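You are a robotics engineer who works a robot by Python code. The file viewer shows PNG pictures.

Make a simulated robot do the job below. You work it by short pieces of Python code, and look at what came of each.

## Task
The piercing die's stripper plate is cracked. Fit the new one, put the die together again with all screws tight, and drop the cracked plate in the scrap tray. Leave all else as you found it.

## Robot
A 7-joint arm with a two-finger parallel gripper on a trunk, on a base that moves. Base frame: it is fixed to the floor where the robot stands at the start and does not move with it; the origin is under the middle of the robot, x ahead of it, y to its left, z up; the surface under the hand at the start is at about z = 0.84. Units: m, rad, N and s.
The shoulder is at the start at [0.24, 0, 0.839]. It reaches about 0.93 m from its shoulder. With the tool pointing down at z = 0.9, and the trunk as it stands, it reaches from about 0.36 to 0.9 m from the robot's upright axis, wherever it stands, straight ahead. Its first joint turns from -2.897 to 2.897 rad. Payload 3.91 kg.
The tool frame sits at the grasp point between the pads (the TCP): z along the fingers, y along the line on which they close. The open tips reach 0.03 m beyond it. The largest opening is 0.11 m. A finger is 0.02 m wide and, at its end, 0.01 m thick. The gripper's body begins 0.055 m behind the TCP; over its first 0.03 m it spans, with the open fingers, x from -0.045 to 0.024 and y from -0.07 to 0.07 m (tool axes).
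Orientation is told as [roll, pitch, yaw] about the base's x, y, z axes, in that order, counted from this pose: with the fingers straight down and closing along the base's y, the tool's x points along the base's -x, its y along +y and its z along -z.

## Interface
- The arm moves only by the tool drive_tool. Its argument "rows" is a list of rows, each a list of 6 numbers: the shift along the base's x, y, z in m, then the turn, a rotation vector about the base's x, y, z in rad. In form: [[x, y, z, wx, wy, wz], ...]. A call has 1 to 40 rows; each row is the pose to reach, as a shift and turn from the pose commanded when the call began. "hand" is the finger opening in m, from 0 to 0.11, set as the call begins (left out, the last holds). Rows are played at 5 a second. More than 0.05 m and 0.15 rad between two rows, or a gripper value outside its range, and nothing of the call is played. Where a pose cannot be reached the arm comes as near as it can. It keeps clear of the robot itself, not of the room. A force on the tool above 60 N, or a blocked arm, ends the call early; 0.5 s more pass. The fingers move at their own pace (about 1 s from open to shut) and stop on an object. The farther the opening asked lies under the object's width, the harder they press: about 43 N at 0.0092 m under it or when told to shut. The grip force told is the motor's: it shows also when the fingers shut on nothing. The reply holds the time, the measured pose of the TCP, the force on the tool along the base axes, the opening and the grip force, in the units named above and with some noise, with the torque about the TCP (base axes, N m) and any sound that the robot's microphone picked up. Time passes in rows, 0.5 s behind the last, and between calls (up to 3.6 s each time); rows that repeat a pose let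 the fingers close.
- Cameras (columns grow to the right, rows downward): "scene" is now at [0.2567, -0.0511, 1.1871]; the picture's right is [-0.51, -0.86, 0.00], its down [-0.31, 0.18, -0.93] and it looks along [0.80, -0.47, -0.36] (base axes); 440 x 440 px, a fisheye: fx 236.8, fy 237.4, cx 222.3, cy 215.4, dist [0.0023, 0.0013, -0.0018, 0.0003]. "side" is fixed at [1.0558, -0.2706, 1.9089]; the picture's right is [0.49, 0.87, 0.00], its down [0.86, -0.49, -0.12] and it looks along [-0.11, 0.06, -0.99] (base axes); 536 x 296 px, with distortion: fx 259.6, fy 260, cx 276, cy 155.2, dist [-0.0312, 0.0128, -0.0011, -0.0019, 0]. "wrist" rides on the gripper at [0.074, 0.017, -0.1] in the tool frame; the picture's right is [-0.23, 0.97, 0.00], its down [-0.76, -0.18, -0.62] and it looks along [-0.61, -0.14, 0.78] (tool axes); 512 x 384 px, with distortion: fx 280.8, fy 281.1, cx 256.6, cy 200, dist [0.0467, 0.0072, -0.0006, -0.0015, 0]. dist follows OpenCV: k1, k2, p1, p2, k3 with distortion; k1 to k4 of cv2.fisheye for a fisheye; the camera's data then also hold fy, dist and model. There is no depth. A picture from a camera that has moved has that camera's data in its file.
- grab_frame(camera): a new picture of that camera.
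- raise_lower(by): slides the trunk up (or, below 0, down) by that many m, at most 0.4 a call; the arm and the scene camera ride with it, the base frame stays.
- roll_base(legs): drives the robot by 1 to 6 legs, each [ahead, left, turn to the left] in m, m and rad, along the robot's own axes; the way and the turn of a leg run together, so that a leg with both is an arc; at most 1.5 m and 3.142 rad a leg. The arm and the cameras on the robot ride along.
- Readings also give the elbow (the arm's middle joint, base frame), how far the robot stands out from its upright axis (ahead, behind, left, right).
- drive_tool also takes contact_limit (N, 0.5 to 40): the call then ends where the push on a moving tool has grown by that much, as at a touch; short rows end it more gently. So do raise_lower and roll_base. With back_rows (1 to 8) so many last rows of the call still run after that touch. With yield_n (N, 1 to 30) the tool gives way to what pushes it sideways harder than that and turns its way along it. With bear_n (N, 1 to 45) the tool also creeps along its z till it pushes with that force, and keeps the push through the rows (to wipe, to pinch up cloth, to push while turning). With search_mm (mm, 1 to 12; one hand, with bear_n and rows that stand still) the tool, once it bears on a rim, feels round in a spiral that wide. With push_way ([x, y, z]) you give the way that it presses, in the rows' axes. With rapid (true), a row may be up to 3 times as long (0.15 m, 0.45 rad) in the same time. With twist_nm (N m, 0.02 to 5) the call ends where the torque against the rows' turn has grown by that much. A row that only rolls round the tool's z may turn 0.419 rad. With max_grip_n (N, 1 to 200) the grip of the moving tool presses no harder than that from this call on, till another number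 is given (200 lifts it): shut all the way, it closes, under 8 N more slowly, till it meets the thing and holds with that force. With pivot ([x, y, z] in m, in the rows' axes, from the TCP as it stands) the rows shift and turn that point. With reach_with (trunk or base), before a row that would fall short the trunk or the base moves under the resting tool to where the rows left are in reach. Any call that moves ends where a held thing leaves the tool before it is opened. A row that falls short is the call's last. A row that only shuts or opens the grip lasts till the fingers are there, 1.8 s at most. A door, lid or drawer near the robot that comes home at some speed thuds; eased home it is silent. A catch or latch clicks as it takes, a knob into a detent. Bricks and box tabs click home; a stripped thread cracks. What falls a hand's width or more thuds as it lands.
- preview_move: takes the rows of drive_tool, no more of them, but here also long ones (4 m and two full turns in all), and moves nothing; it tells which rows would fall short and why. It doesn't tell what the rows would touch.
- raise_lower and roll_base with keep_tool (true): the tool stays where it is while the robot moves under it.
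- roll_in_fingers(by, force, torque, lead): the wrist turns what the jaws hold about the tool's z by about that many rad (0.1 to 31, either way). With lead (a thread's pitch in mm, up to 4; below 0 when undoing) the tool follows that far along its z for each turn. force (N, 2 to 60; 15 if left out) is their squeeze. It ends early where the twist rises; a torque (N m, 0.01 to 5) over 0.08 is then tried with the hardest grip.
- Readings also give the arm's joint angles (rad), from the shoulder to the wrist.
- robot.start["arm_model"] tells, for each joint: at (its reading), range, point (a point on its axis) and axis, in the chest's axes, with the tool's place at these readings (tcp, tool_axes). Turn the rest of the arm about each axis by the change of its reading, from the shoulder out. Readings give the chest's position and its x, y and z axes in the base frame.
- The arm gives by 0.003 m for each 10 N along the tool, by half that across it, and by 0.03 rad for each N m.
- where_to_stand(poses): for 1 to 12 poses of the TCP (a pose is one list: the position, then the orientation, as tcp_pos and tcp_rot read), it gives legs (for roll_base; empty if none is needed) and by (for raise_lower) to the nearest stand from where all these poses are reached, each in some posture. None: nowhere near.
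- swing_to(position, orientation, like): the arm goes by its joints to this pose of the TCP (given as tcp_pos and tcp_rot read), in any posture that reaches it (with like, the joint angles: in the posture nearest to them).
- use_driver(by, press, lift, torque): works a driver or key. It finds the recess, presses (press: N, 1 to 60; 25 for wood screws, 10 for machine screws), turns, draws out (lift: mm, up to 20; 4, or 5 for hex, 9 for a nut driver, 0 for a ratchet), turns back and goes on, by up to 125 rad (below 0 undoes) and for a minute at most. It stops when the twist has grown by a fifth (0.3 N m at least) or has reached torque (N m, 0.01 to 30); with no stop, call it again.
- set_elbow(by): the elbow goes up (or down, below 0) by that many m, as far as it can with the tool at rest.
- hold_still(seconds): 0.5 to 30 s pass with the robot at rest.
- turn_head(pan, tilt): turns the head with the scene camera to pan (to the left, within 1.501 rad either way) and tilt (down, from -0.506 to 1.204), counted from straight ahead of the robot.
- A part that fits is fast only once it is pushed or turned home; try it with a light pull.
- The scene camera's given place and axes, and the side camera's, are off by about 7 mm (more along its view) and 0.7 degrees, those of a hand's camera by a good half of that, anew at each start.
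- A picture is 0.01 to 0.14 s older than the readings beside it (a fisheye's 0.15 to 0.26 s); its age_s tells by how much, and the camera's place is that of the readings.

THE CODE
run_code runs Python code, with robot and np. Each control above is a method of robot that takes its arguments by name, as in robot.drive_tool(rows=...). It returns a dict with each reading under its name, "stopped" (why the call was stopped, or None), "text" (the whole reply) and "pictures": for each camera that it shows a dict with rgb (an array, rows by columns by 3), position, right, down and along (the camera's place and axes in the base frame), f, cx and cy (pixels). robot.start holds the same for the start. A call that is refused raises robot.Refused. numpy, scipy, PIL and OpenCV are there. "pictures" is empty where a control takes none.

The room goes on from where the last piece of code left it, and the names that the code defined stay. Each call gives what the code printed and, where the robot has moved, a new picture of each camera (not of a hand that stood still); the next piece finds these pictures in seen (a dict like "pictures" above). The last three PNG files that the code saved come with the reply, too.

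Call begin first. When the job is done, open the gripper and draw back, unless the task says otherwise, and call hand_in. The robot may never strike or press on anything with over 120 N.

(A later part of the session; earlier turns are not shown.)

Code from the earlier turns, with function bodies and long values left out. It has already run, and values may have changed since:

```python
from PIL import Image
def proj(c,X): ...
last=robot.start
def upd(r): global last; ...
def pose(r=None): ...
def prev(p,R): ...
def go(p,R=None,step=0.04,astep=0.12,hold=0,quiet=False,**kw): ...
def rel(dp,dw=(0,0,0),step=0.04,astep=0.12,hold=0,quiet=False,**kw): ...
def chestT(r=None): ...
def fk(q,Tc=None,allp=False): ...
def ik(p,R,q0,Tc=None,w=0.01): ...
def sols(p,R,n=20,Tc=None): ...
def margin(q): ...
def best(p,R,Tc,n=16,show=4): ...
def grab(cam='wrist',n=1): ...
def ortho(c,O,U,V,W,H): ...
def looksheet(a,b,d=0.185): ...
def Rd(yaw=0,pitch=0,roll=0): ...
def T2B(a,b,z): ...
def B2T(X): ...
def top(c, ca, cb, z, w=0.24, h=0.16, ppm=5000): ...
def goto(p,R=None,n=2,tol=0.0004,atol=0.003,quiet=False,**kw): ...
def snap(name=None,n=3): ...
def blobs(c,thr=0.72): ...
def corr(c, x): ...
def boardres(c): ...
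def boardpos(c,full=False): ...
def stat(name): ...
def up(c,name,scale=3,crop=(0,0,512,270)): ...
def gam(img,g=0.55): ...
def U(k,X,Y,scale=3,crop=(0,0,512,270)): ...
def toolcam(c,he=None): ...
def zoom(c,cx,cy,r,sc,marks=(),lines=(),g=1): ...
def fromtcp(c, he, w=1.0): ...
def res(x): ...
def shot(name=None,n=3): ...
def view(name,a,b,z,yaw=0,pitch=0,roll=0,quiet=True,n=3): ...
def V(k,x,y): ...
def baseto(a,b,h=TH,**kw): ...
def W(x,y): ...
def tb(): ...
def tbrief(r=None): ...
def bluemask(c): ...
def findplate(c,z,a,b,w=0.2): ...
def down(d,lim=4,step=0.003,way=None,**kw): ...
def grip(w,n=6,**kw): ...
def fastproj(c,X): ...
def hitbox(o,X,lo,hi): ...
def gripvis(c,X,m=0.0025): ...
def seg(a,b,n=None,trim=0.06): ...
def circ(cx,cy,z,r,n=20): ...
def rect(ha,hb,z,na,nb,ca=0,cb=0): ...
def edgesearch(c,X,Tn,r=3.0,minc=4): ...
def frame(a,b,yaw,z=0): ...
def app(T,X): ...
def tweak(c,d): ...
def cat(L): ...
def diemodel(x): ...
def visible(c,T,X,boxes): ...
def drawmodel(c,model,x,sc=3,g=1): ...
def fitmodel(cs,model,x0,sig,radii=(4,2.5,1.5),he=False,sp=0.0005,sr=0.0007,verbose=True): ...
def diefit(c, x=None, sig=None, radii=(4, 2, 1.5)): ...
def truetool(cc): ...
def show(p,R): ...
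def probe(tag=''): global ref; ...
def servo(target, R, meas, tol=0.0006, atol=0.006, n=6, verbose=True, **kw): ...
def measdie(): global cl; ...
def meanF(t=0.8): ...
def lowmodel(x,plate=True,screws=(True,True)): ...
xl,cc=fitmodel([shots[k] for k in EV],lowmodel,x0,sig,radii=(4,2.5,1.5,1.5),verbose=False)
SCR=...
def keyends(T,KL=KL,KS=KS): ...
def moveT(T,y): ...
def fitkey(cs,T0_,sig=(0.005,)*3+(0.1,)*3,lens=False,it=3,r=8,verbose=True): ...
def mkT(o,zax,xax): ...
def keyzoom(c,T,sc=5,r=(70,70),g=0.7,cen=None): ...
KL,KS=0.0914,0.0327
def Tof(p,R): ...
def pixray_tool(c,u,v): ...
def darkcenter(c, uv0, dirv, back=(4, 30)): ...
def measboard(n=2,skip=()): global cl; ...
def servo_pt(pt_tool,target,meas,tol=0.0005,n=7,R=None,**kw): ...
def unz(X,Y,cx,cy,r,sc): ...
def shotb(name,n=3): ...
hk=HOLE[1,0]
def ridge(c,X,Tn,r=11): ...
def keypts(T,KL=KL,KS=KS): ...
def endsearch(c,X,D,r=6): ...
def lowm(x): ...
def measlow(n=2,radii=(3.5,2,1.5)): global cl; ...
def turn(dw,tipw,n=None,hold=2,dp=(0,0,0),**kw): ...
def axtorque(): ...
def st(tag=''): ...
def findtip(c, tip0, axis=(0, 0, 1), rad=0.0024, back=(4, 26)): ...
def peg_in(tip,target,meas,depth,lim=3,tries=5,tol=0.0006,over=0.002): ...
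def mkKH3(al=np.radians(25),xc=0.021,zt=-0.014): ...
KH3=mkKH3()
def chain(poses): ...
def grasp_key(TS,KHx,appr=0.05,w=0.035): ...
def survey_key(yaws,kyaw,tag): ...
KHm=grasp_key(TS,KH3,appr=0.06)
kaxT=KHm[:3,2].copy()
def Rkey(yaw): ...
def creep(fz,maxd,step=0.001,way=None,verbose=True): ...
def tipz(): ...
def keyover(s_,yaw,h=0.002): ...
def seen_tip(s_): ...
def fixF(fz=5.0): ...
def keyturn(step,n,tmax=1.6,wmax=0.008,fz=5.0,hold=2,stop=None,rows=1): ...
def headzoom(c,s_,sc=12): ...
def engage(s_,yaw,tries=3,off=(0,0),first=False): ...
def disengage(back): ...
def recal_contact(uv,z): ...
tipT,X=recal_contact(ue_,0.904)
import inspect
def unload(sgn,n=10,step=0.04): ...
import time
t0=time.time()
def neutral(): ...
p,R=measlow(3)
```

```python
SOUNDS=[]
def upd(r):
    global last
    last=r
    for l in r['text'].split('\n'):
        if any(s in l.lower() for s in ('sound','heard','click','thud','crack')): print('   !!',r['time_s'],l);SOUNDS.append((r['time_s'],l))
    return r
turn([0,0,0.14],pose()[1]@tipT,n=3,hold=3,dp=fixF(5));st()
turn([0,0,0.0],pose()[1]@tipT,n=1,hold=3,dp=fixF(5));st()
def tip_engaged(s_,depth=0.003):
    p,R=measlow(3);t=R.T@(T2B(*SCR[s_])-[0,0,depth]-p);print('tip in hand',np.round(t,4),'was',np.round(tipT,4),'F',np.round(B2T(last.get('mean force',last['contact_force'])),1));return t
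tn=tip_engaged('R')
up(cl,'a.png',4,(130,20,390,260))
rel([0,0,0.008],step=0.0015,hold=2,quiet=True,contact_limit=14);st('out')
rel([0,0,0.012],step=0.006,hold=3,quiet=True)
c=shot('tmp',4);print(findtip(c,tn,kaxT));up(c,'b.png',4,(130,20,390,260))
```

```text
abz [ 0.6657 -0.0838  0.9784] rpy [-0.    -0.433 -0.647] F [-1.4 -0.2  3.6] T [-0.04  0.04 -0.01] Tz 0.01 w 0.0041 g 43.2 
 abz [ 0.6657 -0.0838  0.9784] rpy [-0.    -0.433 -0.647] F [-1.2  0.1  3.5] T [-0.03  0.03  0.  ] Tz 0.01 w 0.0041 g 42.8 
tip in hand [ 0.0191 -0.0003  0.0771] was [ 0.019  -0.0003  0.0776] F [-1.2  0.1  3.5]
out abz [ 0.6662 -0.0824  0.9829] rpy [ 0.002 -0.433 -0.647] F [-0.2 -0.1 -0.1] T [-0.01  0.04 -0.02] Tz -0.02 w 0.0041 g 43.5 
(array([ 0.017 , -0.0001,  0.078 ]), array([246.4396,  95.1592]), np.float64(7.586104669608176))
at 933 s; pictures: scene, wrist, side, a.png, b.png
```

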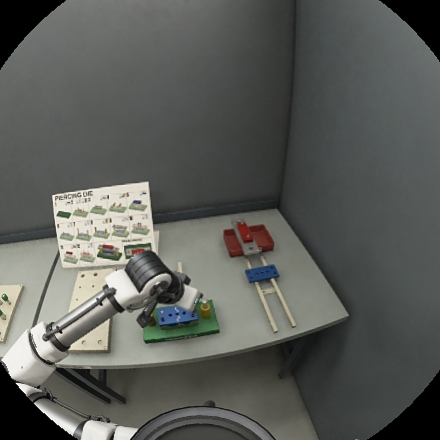

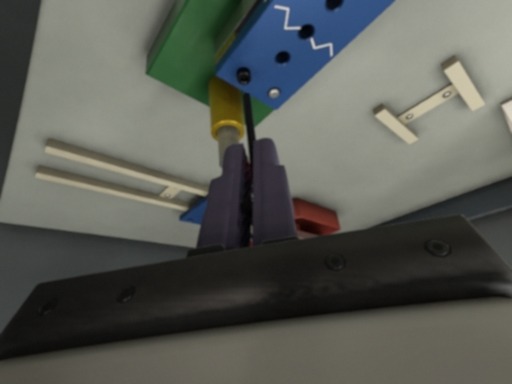

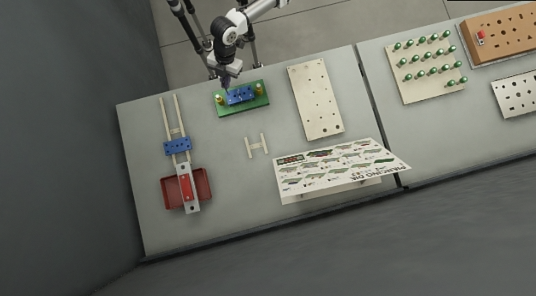

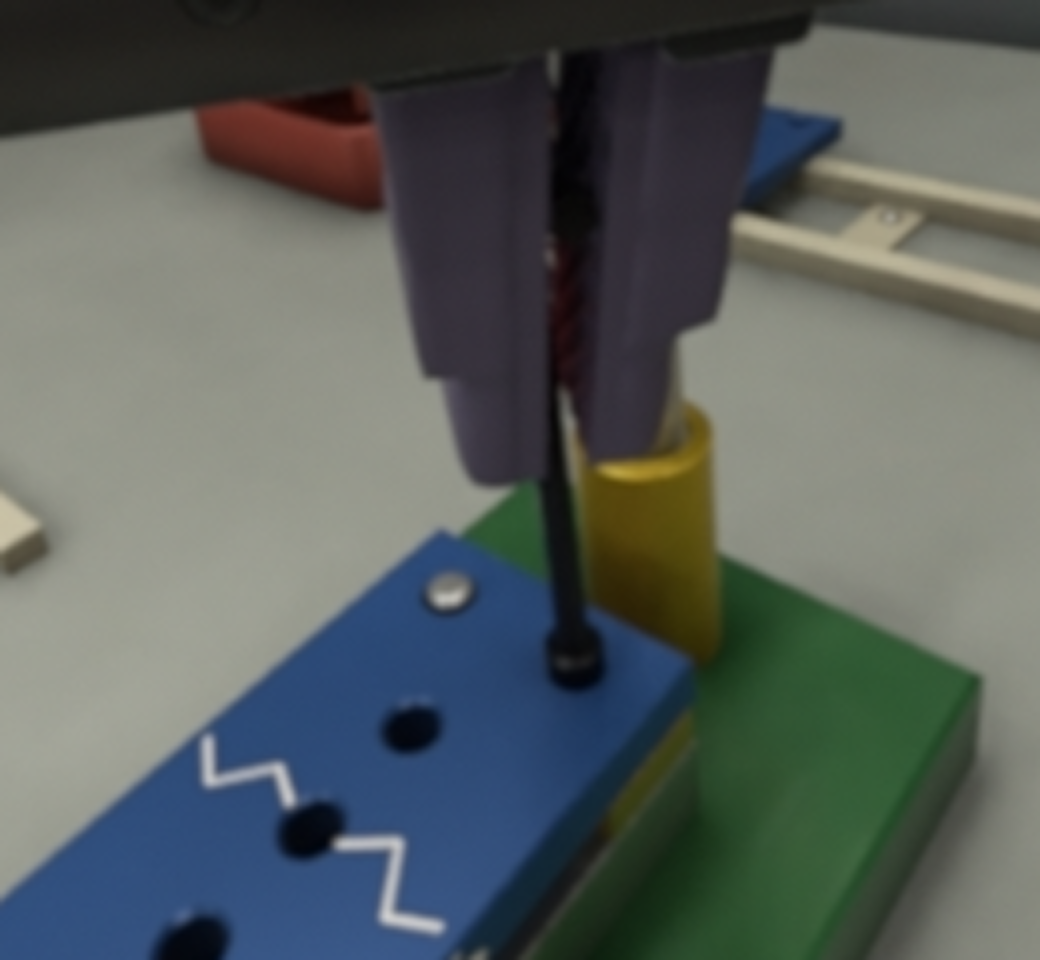

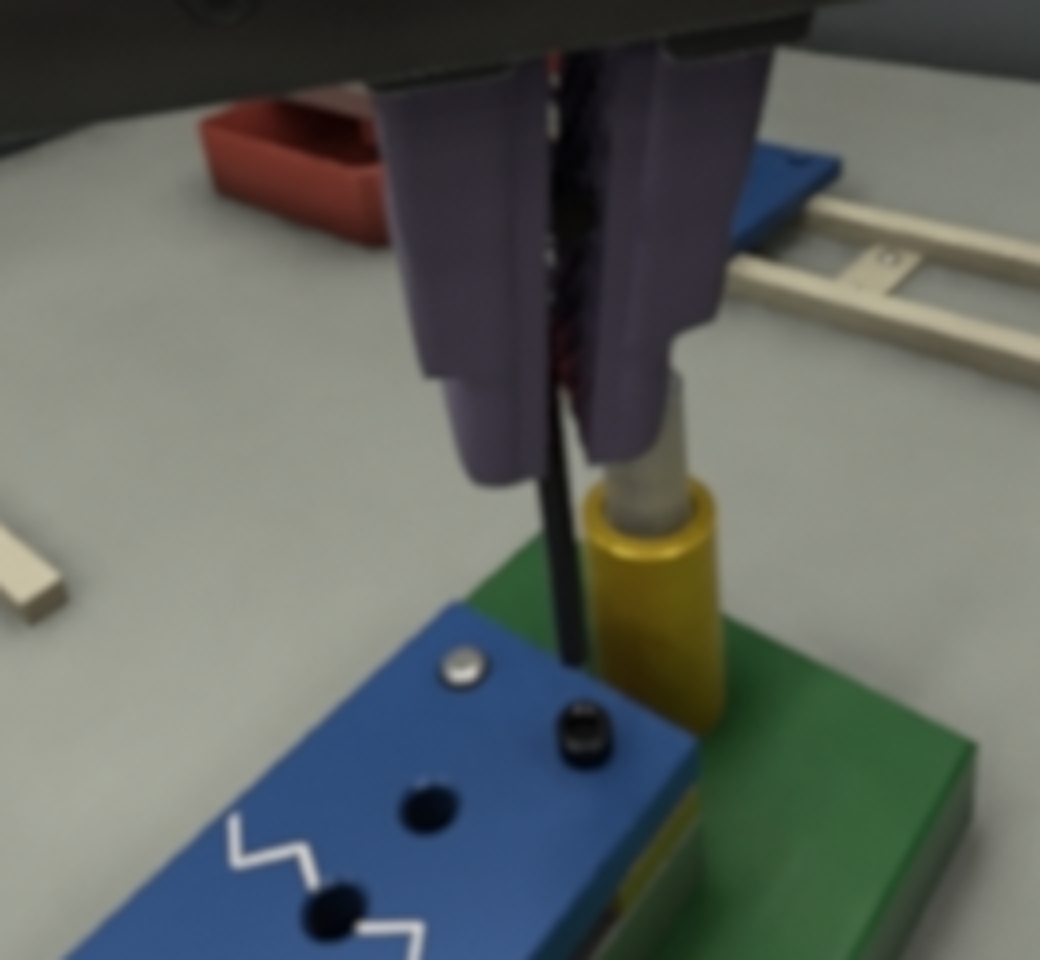

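```python
tipT=np.array([0.0188,-0.0003,0.0770])
e=engage('R',-1.667)
lg=keyturn(0.04,14,tmax=2.0,wmax=0.008,fz=7,hold=2);print(neutral(),tipz())
```

```text
point err mm [-0.54  1.06 -0.85]
   point err mm [ 0.4   0.57 -1.1 ]
['the tool went since the first touch: [0.0011, 0.0002, -0.0002]']
searched abz [ 0.6809 -0.0777  0.9779] rpy [ 0.008 -0.436 -1.684] F [0.8 0.2 6.6] T [-0.1   0.1   0.01] Tz -0.00 w 0.0041 g 43.1 
   tipz 0.9002
   tip - head top, mm [ 0.45 -0.47 -3.91] F [0.8 0.2 6.6] Tz -0.00
0 abz [ 0.6806 -0.0768  0.9778] rpy [ 0.003 -0.434 -1.632] F [-2.   0.3  6.2] T [-0.09  0.09 -0.05] Tz -0.02 w 0.0041 g 43.0 
1 abz [ 0.6801 -0.077   0.9779] rpy [ 0.    -0.433 -1.588] F [-2.7 -0.2  7.4] T [-0.12  0.15 -0.04] Tz 0.00 w 0.0041 g 43.0 
2 abz [ 0.6786 -0.0762  0.9781] rpy [ 0.002 -0.432 -1.553] F [-1.2  0.6  4.4] T [-0.1   0.09 -0.26] Tz -0.24 w 0.0041 g 42.8 
3 abz [ 0.6783 -0.0764  0.9781] rpy [-0.004 -0.431 -1.528] F [0.  3.  7.4] T [-0.13  0.32 -0.6 ] Tz -0.60 w 0.0042 g 43.1 
4 abz [ 0.6782 -0.0769  0.9776] rpy [-0.011 -0.433 -1.492] F [1.5 2.  7.3] T [-0.1   0.52 -1.08] Tz -1.10 w 0.0047 g 43.5 
5 abz [ 0.6777 -0.077   0.9776] rpy [-0.016 -0.43  -1.457] F [ 2.7  3.6 10.3] T [ 0.    0.83 -1.21] Tz -1.25 w 0.0052 g 43.1 
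6 abz [ 0.6763 -0.0775  0.9779] rpy [-0.022 -0.427 -1.417] F [3.9 2.1 7.6] T [-0.03  0.91 -1.29] Tz -1.35 w 0.0061 g 43.4 
7 abz [ 0.6763 -0.0777  0.9779] rpy [-0.029 -0.422 -1.377] F [-0.3  3.7  5. ] T [-0.02  1.03 -1.36] Tz -1.36 w 0.007 g 42.7 
8 abz [ 0.6759 -0.0775  0.9779] rpy [-0.033 -0.42  -1.334] F [2.2 3.  5.2] T [-0.02  1.18 -1.45] Tz -1.48 w 0.0076 g 42.9 
9 abz [ 0.6756 -0.0763  0.9781] rpy [-0.033 -0.424 -1.296] F [ 4.2 -0.1  6.1] T [-0.03  1.24 -1.4 ] Tz -1.46 w 0.0086 g 42.8 
-1.5262281432683722 0.9002310368359739
at 962 s; pictures: scene, wrist, side
```

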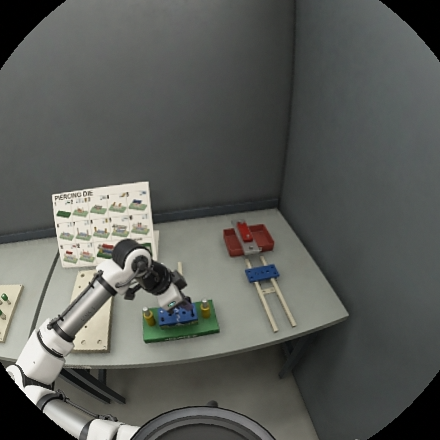

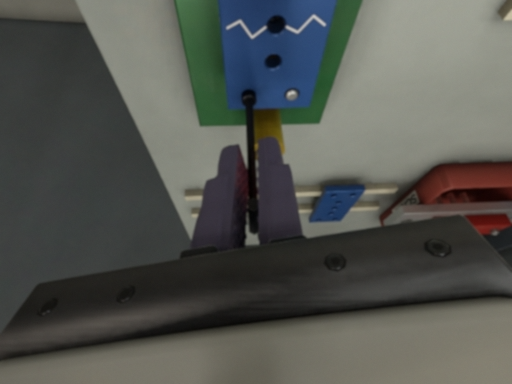

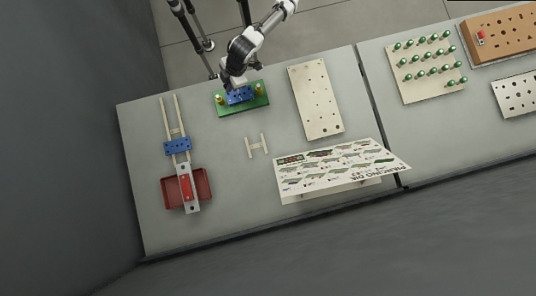

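```python
def pullhold(sgn,cycles,wkeep=0.0085,sec=20,ylim=(-2.45,-0.15)):
    for k in range(cycles):
        upd(robot.hold_still(seconds=sec));st('held')
        for i in range(8):
            if last['width']>wkeep-0.0005: break
            y=show(*pose())[5]
            if not ylim[0]<y+sgn*0.04<ylim[1]: print('end of range');return
            turn([0,0,sgn*0.035],pose()[1]@tipT,n=1,hold=2,dp=fixF(7));st(i)
        else:
            print('turns freely');return
        print('  neutral %.3f'%(show(*pose())[5]-sgn*((last['width']-0.0044)/0.027+0.075)),last['time_s'])
pullhold(1,4)
```

```text
held abz [ 0.6746 -0.0773  0.9779] rpy [-0.026 -0.429 -1.293] F [-2.   1.5  5.7] T [-0.22  0.9  -1.21] Tz -1.18 w 0.0076 g 42.8 
0 abz [ 0.6743 -0.0773  0.9779] rpy [-0.03  -0.424 -1.263] F [-2.6  1.5  4.7] T [-0.26  1.09 -1.41] Tz -1.37 w 0.008 g 42.9 
1 abz [ 0.6738 -0.0762  0.9777] rpy [-0.037 -0.419 -1.227] F [-2.5  3.4  5.6] T [-0.24  1.07 -1.39] Tz -1.36 w 0.0094 g 42.4 
  neutral -1.487 983.8
held abz [ 0.6734 -0.0765  0.9778] rpy [-0.03  -0.425 -1.225] F [-3.9  2.9  5.5] T [-0.29  0.89 -1.2 ] Tz -1.15 w 0.008 g 43.2 
0 abz [ 0.6716 -0.0761  0.9778] rpy [-0.032 -0.423 -1.192] F [-2.5  1.   5.3] T [-0.31  1.1  -1.4 ] Tz -1.37 w 0.0085 g 43.7 
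  neutral -1.419 1004.5
held abz [ 0.6716 -0.0769  0.9782] rpy [-0.028 -0.425 -1.186] F [-3.9 -0.   5.8] T [-0.35  0.89 -1.22] Tz -1.16 w 0.0081 g 42.7 
  neutral -1.398 1024.5
held abz [ 0.6717 -0.0769  0.9783] rpy [-0.025 -0.425 -1.188] F [-4.1 -0.5  6. ] T [-0.35  0.74 -1.17] Tz -1.11 w 0.0077 g 42.9 
0 abz [ 0.6718 -0.0762  0.9782] rpy [-0.025 -0.427 -1.159] F [-0.8 -1.3  5.5] T [-0.29  0.9  -1.26] Tz -1.24 w 0.0079 g 43.2 
1 abz [ 0.6697 -0.0766  0.9782] rpy [-0.032 -0.422 -1.12 ] F [-2.3  2.5  5.9] T [-0.29  0.98 -1.35] Tz -1.33 w 0.0086 g 43.4 
  neutral -1.350 1045.9
at 1046 s; pictures: scene, wrist, side
```

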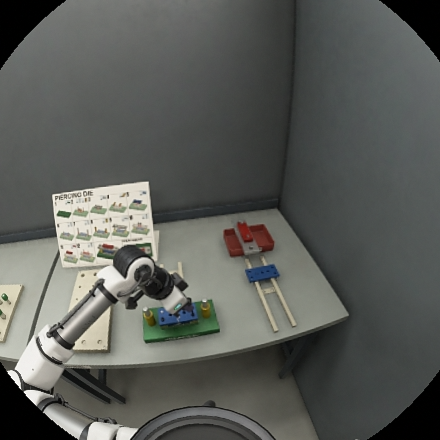

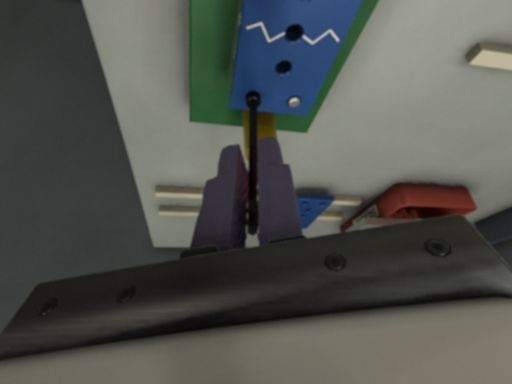

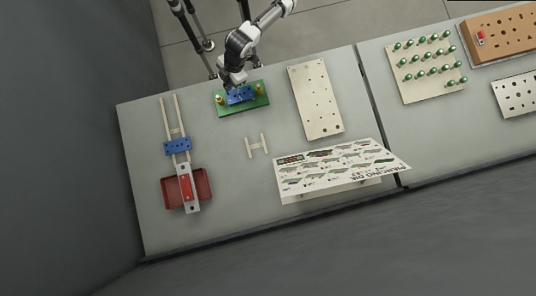

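```python
p,R=measlow(3);print('seen',np.round(show(p,R),4),'\nread',np.round(show(*pose()),4))
tn=tip_engaged('R')
Image.fromarray(drawmodel(cl,lowm,xl,3)).save('a.png')
up(cl,'b.png',4,(130,20,390,260))
print(KH3,KHm)
```

```text
seen [ 0.6708 -0.0778  0.9778 -0.0313 -0.4218 -1.1216] 
read [ 0.6697 -0.0766  0.9782 -0.032  -0.422  -1.1197]
tip in hand [0.0158 0.0028 0.0771] was [ 0.0188 -0.0003  0.077 ] F [-2.3  2.5  5.9]
[[ 0.9063 -0.      0.4226 -0.019 ]
 [ 0.      1.      0.      0.    ]
 [-0.4226  0.      0.9063 -0.0051]
 [ 0.      0.      0.      1.    ]] [[ 0.9083  0.004   0.4183 -0.0188]
 [-0.0021  1.     -0.005   0.0001]
 [-0.4183  0.0037  0.9083 -0.0066]
 [ 0.      0.      0.      1.    ]]
at 1046 s; pictures: a.png, b.png
```

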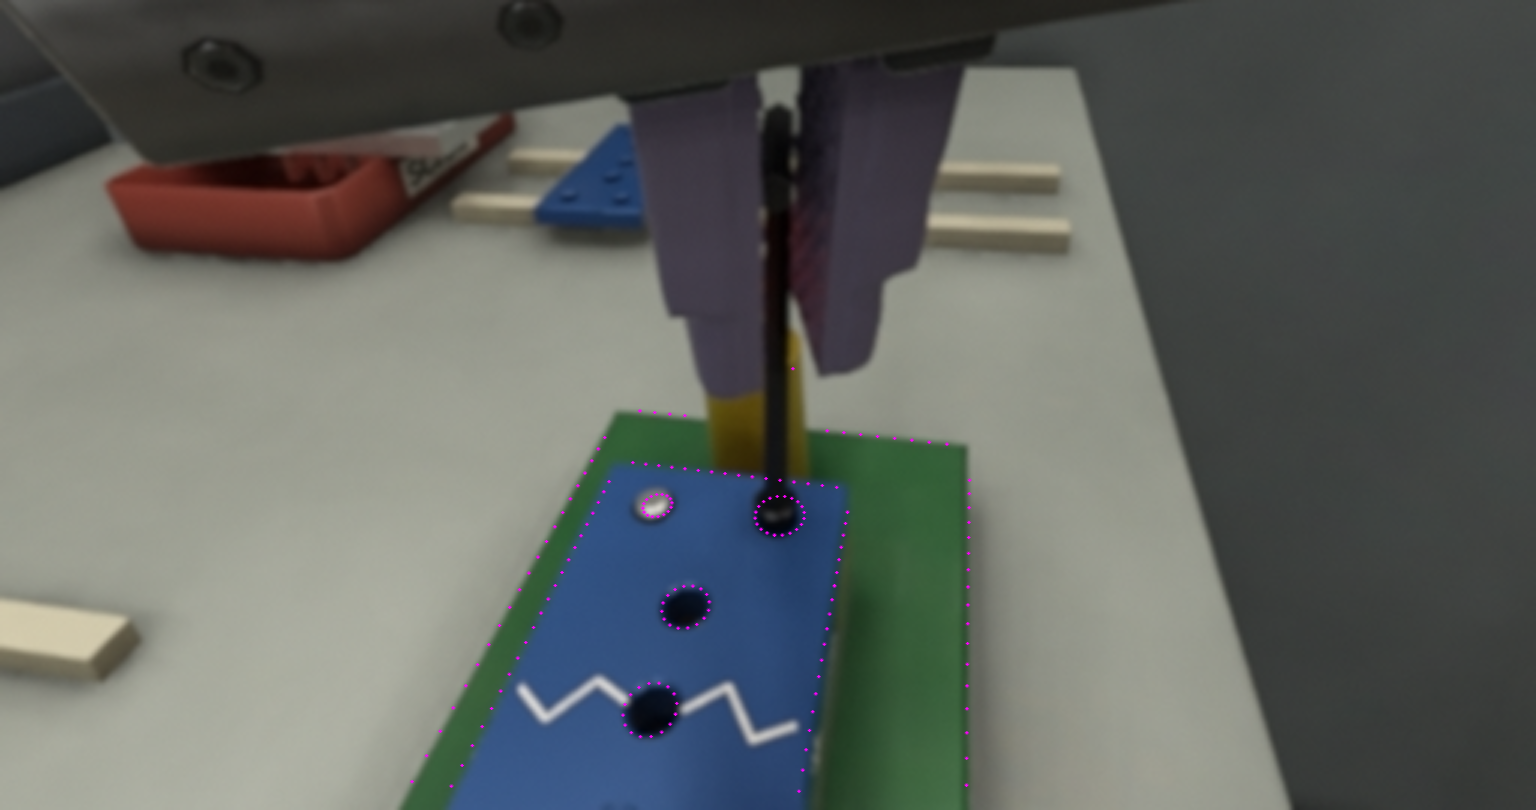

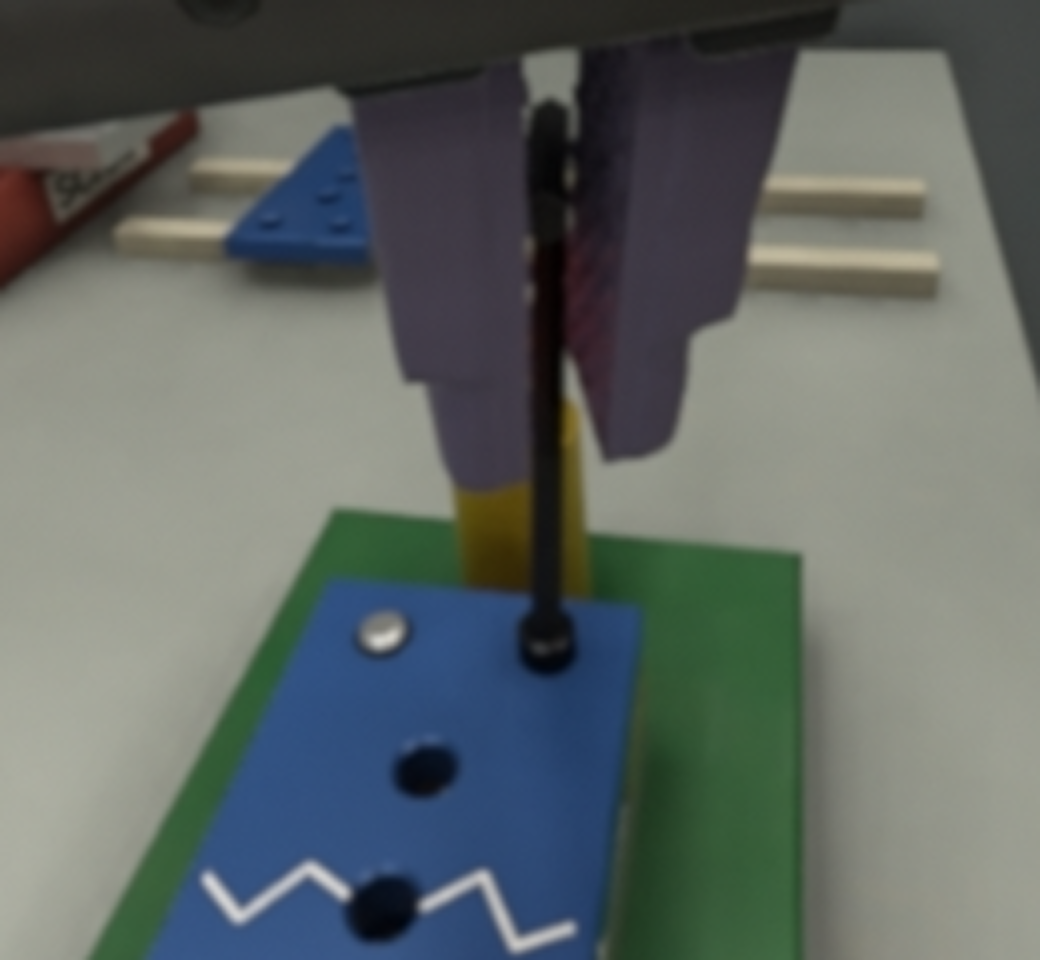

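```python
unload(1)
turn([0,0,-0.08],pose()[1]@tipT,n=2,hold=3,dp=fixF(5));st()
turn([0,0,0.0],pose()[1]@tipT,n=1,hold=3,dp=fixF(5));st()
tn=tip_engaged('R')
up(cl,'b.png',4,(130,20,390,260))
print(last['text'])
```

```text
0 abz [ 0.6697 -0.076   0.9781] rpy [-0.022 -0.428 -1.156] F [-3.7  0.1  5.8] T [-0.15  0.76 -1.15] Tz -1.10 w 0.0077 g 42.5 
1 abz [ 0.6706 -0.0768  0.9771] rpy [-0.023 -0.424 -1.195] F [-5.5  1.4  5.7] T [-0.23  0.66 -1.09] Tz -1.02 w 0.0069 g 42.9 
2 abz [ 0.6721 -0.0752  0.9776] rpy [-0.014 -0.429 -1.238] F [-2.5 -1.2  5.6] T [-0.21  0.45 -0.9 ] Tz -0.86 w 0.0059 g 42.6 
3 abz [ 0.6729 -0.0755  0.9795] rpy [-0.01  -0.43  -1.277] F [-1.2 -2.3  5. ] T [-0.11  0.32 -0.91] Tz -0.88 w 0.0048 g 43.1 
4 abz [ 0.6737 -0.0761  0.9778] rpy [-0.005 -0.43  -1.313] F [-0.  -1.   5.8] T [-0.1   0.25 -0.75] Tz -0.75 w 0.0045 g 43.7 
5 abz [ 0.6736 -0.0751  0.9762] rpy [ 0.    -0.433 -1.341] F [-0.1 -1.4  5.7] T [-0.07  0.06 -0.39] Tz -0.38 w 0.0042 g 43.1 
6 abz [ 0.674  -0.0749  0.9777] rpy [ 0.002 -0.433 -1.374] F [ 0.2 -1.7  5.3] T [-0.21  0.04 -0.08] Tz -0.08 w 0.0041 g 43.2 
 abz [ 0.6763 -0.0749  0.9774] rpy [ 0.01  -0.435 -1.451] F [ 1.  -1.2  5. ] T [-0.16 -0.02  0.01] Tz -0.00 w 0.0041 g 43.3 
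 abz [ 0.6763 -0.0749  0.9774] rpy [ 0.011 -0.435 -1.452] F [ 0.6 -1.   4.6] T [-0.18 -0.08  0.02] Tz 0.01 w 0.0041 g 42.5 
tip in hand [ 0.0162 -0.0002  0.0757] was [ 0.0188 -0.0003  0.077 ] F [ 0.6 -1.   4.6]
time_s: 1053.0
tcp_pos: [0.6364, -0.2407, 0.9774]
tcp_rot: [0.011, -0.435, -1.703]
contact_force: [-0.2, -1.0, 4.6]
mean force: [0.3, -1.11, 4.55]
torque: [-0.19, -0.03, 0.02]
width: 0.0041
grip_force: 42.5
joint angles: [-1.335, 1.314, 1.431, 2.225, -1.677, -1.464, 0.571]
elbow: [0.4596, 0.1415, 1.0708]
joints allow a turn about the tool's z of: [2.443, -3.665]
trunk travel left (down, up): [-0.673, 0.01]
robot x, y, heading: [0.034, -0.0858, -0.259]
stands out: [0.678, 0.34, 0.408, 0.34]
chest position: [0.1662, -0.125, 1.161]
chest axes: [[0.9677, -0.2523, 0.0003], [0.2523, 0.9677, 0.0001], [-0.0003, 0.0, 1.0]]
head pan, tilt: [-0.201, 0.602]
at 1053 s; pictures: scene, wrist, side, b.png
```

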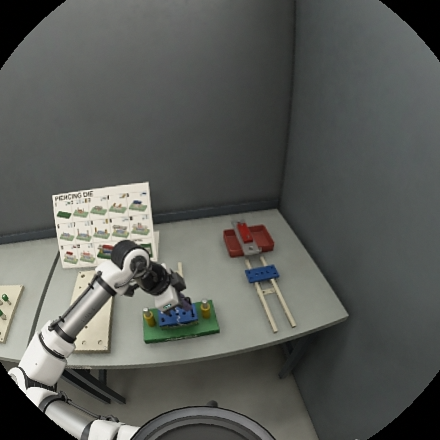

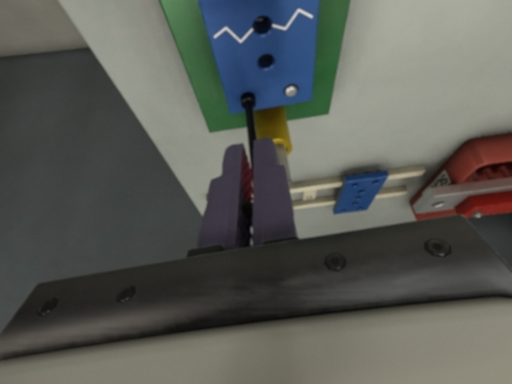

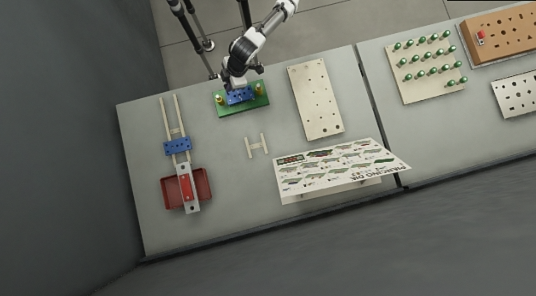

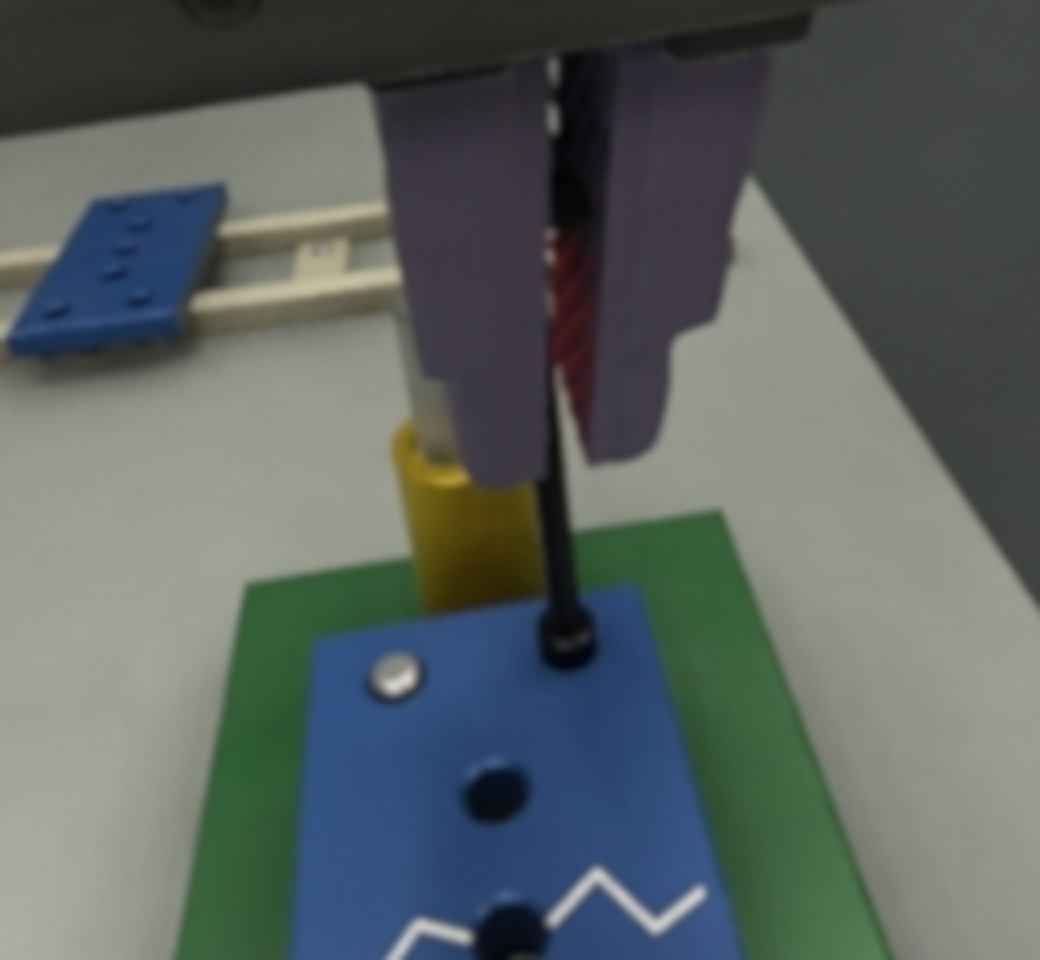

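```python
tipT=np.array([0.0162,-0.0002,0.0757])
R_NEUTRAL=-1.378-0.125
rel([0,0,0.008],step=0.0015,hold=2,quiet=True,contact_limit=14);st('out')
rel([0,0,0.03],step=0.01,hold=3,quiet=True)
c=shot('tmp',4);print(findtip(c,tipT,kaxT));up(c,'b.png',4,(130,20,390,260))
ph=np.radians(48)
KH4=np.array([[np.cos(ph),0,np.sin(ph),-0.012],[0,1,0,0],[-np.sin(ph),0,np.cos(ph),0.005],[0,0,0,1]])
tip4=app(KH4,np.array([[0,0,KL]]))[0];print(tip4)
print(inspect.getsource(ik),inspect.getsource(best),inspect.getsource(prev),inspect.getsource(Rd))
for s_ in 'RL':
  for yw in np.arange(-2.4,1.7,0.4):
    R=Rd(yw,-ph);p=T2B(*SCR[s_])-R@tip4
    print(s_,round(yw,2),prev(p,R)[:150])
```

```text
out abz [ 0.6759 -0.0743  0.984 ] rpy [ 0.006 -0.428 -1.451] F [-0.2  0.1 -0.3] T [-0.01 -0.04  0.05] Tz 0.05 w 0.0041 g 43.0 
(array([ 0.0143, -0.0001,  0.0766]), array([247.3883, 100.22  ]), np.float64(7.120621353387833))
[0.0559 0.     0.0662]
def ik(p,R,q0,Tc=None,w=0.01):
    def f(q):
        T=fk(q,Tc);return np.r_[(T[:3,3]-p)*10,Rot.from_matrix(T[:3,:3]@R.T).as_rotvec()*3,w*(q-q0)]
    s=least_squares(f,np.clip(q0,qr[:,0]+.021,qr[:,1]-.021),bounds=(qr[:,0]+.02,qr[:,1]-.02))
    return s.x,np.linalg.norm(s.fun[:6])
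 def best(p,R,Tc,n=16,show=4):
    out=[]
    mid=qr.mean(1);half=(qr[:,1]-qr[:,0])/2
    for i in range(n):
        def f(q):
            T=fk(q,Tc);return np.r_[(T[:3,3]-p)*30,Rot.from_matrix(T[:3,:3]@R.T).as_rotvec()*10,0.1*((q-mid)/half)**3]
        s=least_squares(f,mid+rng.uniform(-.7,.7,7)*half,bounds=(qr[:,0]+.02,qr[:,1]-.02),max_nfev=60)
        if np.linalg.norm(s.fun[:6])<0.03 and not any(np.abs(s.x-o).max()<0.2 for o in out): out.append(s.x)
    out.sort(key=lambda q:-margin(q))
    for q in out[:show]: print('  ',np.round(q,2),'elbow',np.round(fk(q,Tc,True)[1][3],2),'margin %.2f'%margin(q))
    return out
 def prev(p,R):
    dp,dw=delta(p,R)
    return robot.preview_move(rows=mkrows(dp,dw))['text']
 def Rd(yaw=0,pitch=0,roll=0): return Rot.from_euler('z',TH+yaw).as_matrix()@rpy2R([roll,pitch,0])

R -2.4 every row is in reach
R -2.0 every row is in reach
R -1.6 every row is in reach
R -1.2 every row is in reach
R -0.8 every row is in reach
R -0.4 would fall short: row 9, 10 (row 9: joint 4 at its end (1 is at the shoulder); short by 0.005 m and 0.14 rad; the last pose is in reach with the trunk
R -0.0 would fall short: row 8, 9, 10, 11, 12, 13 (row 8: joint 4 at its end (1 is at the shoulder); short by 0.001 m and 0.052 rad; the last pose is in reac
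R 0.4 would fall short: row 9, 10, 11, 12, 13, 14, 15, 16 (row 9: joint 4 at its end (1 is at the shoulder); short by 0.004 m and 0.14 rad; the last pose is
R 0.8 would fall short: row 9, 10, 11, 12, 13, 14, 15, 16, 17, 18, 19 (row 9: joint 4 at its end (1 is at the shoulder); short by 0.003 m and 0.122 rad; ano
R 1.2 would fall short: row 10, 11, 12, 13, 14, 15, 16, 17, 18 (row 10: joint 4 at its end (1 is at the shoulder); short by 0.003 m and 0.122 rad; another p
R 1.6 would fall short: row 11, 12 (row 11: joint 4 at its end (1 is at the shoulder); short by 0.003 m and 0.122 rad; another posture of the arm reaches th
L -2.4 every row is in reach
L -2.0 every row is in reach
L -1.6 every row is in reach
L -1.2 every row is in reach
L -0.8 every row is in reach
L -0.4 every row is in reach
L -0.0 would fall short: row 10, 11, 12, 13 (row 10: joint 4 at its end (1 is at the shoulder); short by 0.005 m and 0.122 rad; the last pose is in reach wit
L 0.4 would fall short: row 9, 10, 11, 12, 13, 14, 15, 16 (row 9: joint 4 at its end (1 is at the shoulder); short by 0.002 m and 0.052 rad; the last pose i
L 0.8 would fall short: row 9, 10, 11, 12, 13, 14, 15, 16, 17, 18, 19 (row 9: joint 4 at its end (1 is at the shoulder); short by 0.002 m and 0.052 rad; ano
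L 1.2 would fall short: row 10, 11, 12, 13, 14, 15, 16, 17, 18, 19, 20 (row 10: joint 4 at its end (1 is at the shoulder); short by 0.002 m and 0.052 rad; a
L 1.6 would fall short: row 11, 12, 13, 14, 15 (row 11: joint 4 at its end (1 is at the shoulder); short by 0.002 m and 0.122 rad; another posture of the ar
at 1056 s; pictures: scene, wrist, side, b.png
```

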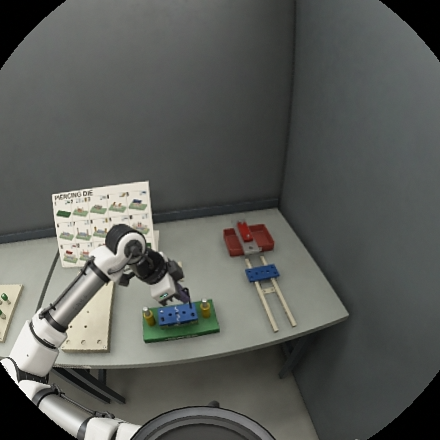

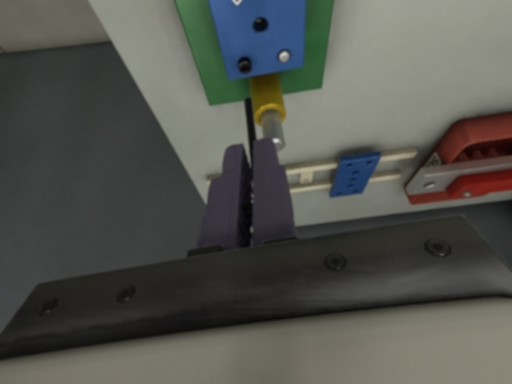

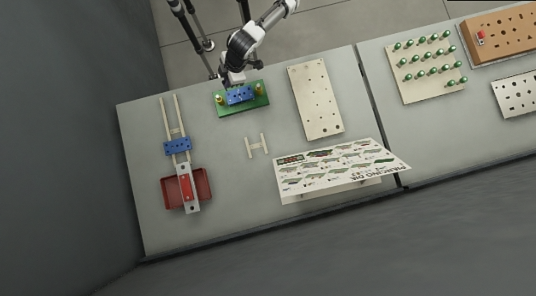

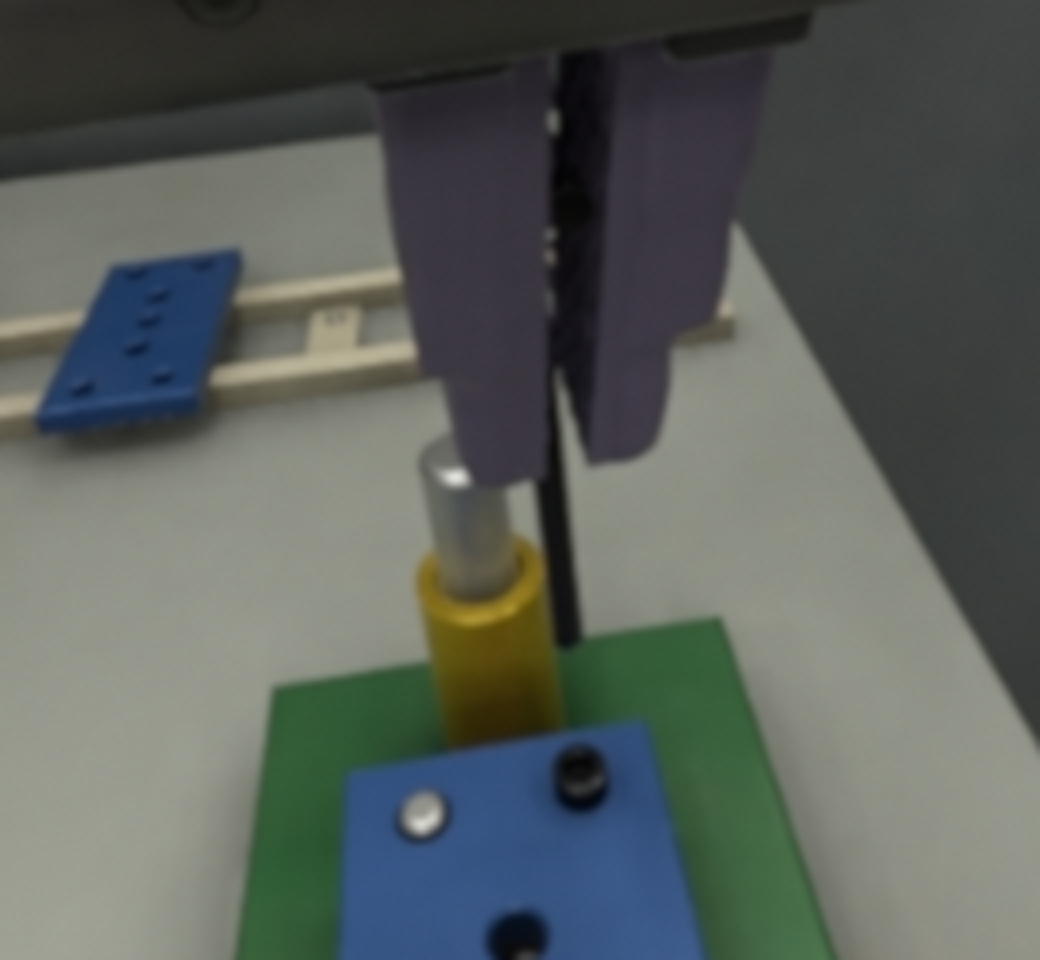

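```python
kaxT=np.array([0.39,-0.003,0.921]);kaxT/=np.linalg.norm(kaxT)
print(hk)
rel([0,0,0.04],quiet=True)
for yw in (0.3,0.5,0.84):
    R=Rd(yw,-ph);print(yw,prev(T2B(hk[0],hk[1],0.8555)-R@tip4,R)[:200])
R=Rkey(0.7);p=T2B(hk[0],hk[1],0.975)-R@tipT
print(prev(p,R))
go(p,R,hold=1)
go(T2B(*hk)+[0,0,0.02]-R@tipT,R,step=0.02,hold=3,contact_limit=6)
p_,R_=measboard(2,skip=(4,));print(cl['nfit'],np.round(B2T(p_+R_@tipT),4))
up(cl,'a.png',3)
```

```text
[0.8061 0.2493 0.8649]
0.3 every row is in reach
0.5 every row is in reach
0.84 every row is in reach
every row is in reach
t 1061.0 abz [0.7929 0.2395 1.0557] rpy [-0.002 -0.4    0.703] F [ 0.4  0.8 -0.9] T [0.01 0.01 0.01] w 0.0041 g 42.5 stop None
t 1065.6 abz [0.796  0.2395 0.9605] rpy [ 0.006 -0.395  0.697] F [-0.8  0.4  0. ] T [ 0.02 -0.01  0.  ] w 0.0041 g 43.4 stop None
    mean force: [-0.34, -0.14, -0.22]
5 [0.8068 0.2494 0.884 ]
at 1066 s; pictures: scene, wrist, side, a.png
```

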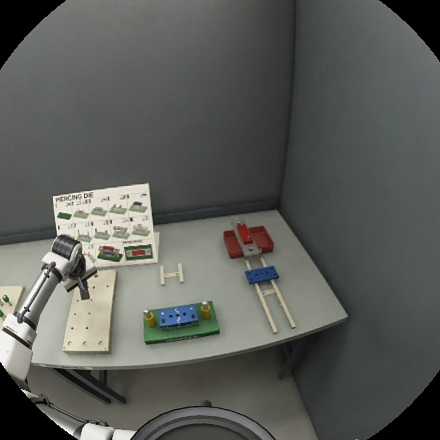

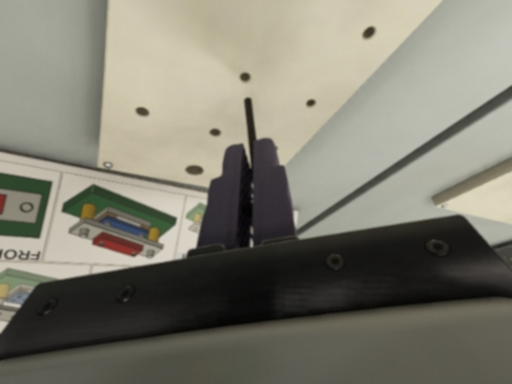

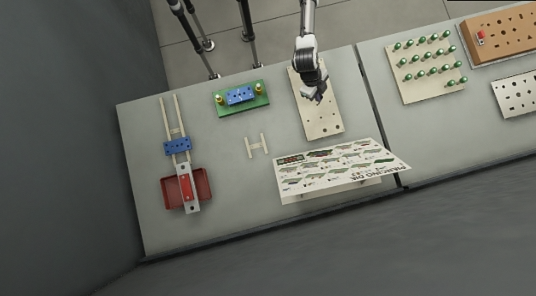

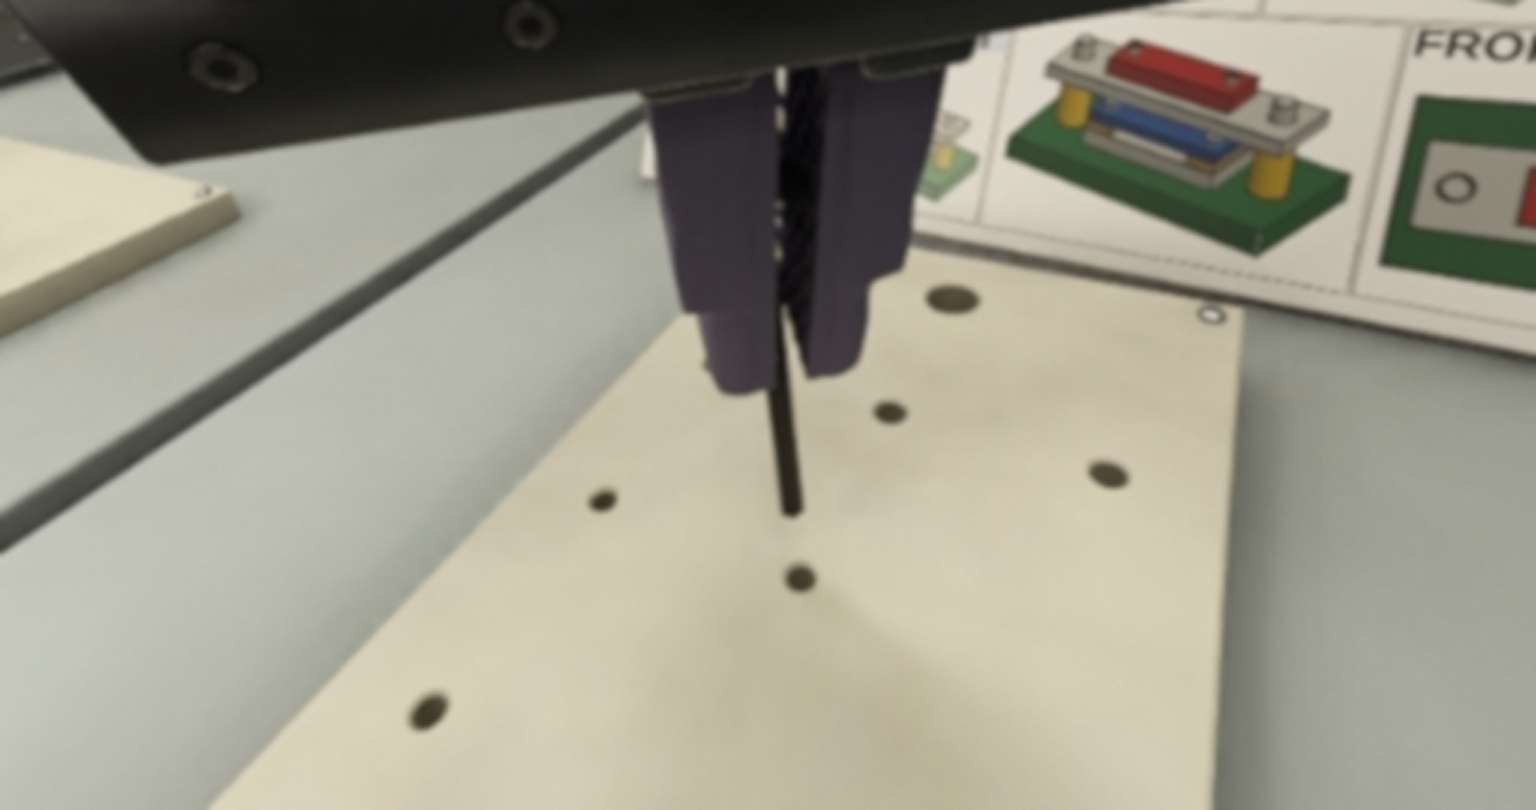

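```python
t_,ue,w_=findtip(cl,tipT,kaxT);print(t_,ue,proj(toolcam(cl),[tipT]))
tp=(tipT+t_)/2
d=peg_in(tp,T2B(*hk),lambda:measboard(2,skip=(4,)),0.011)
st();c=shot('tmp',2);up(c,'a.png',4,(130,20,390,260))
```

```text
[ 0.0146 -0.0001  0.0764] [247.3348  99.8009] [[246.4913  97.7384]]
   point err mm [ -1.28  -0.78 -17.17]
   point err mm [0.42 0.42 0.05]
t 1067.6 abz [0.7945 0.2393 0.9418] rpy [ 0.006 -0.393  0.697] F [-0.8  0.3  0. ] T [-0.    0.02 -0.01] w 0.0041 g 43.6 stop stopped in row 3: the force on the tool changed by as much as was asked; the commanded pose now lies on the row's line, as far along as the tool got
  try 0 depth -0.8 [-0.8  0.3  0. ] True
   point err mm [ 0.21 -0.48  0.03]
  try 1 depth 3.6 [ 0.5 -0.1  0.8] False
t 1071.7 abz [0.7949 0.2388 0.9316] rpy [ 0.006 -0.397  0.698] F [-0.4 -0.1  0.4] T [-0.   -0.02  0.  ] w 0.0041 g 43.2 stop stopped in row 8: the force on the tool changed by as much as was asked; the commanded pose now lies on the row's line, as far along as the tool got
  depth 9.3 True
 abz [0.7949 0.2388 0.9316] rpy [ 0.006 -0.397  0.698] F [-0.4 -0.1  0.4] T [-0.   -0.02  0.  ] Tz -0.00 w 0.0041 g 43.2 stopped in row 8: the force on the tool changed by as much as was asked; the commanded pose now lies on the row's line, as far along as the tool got
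at 1072 s; pictures: scene, wrist, side, a.png
```

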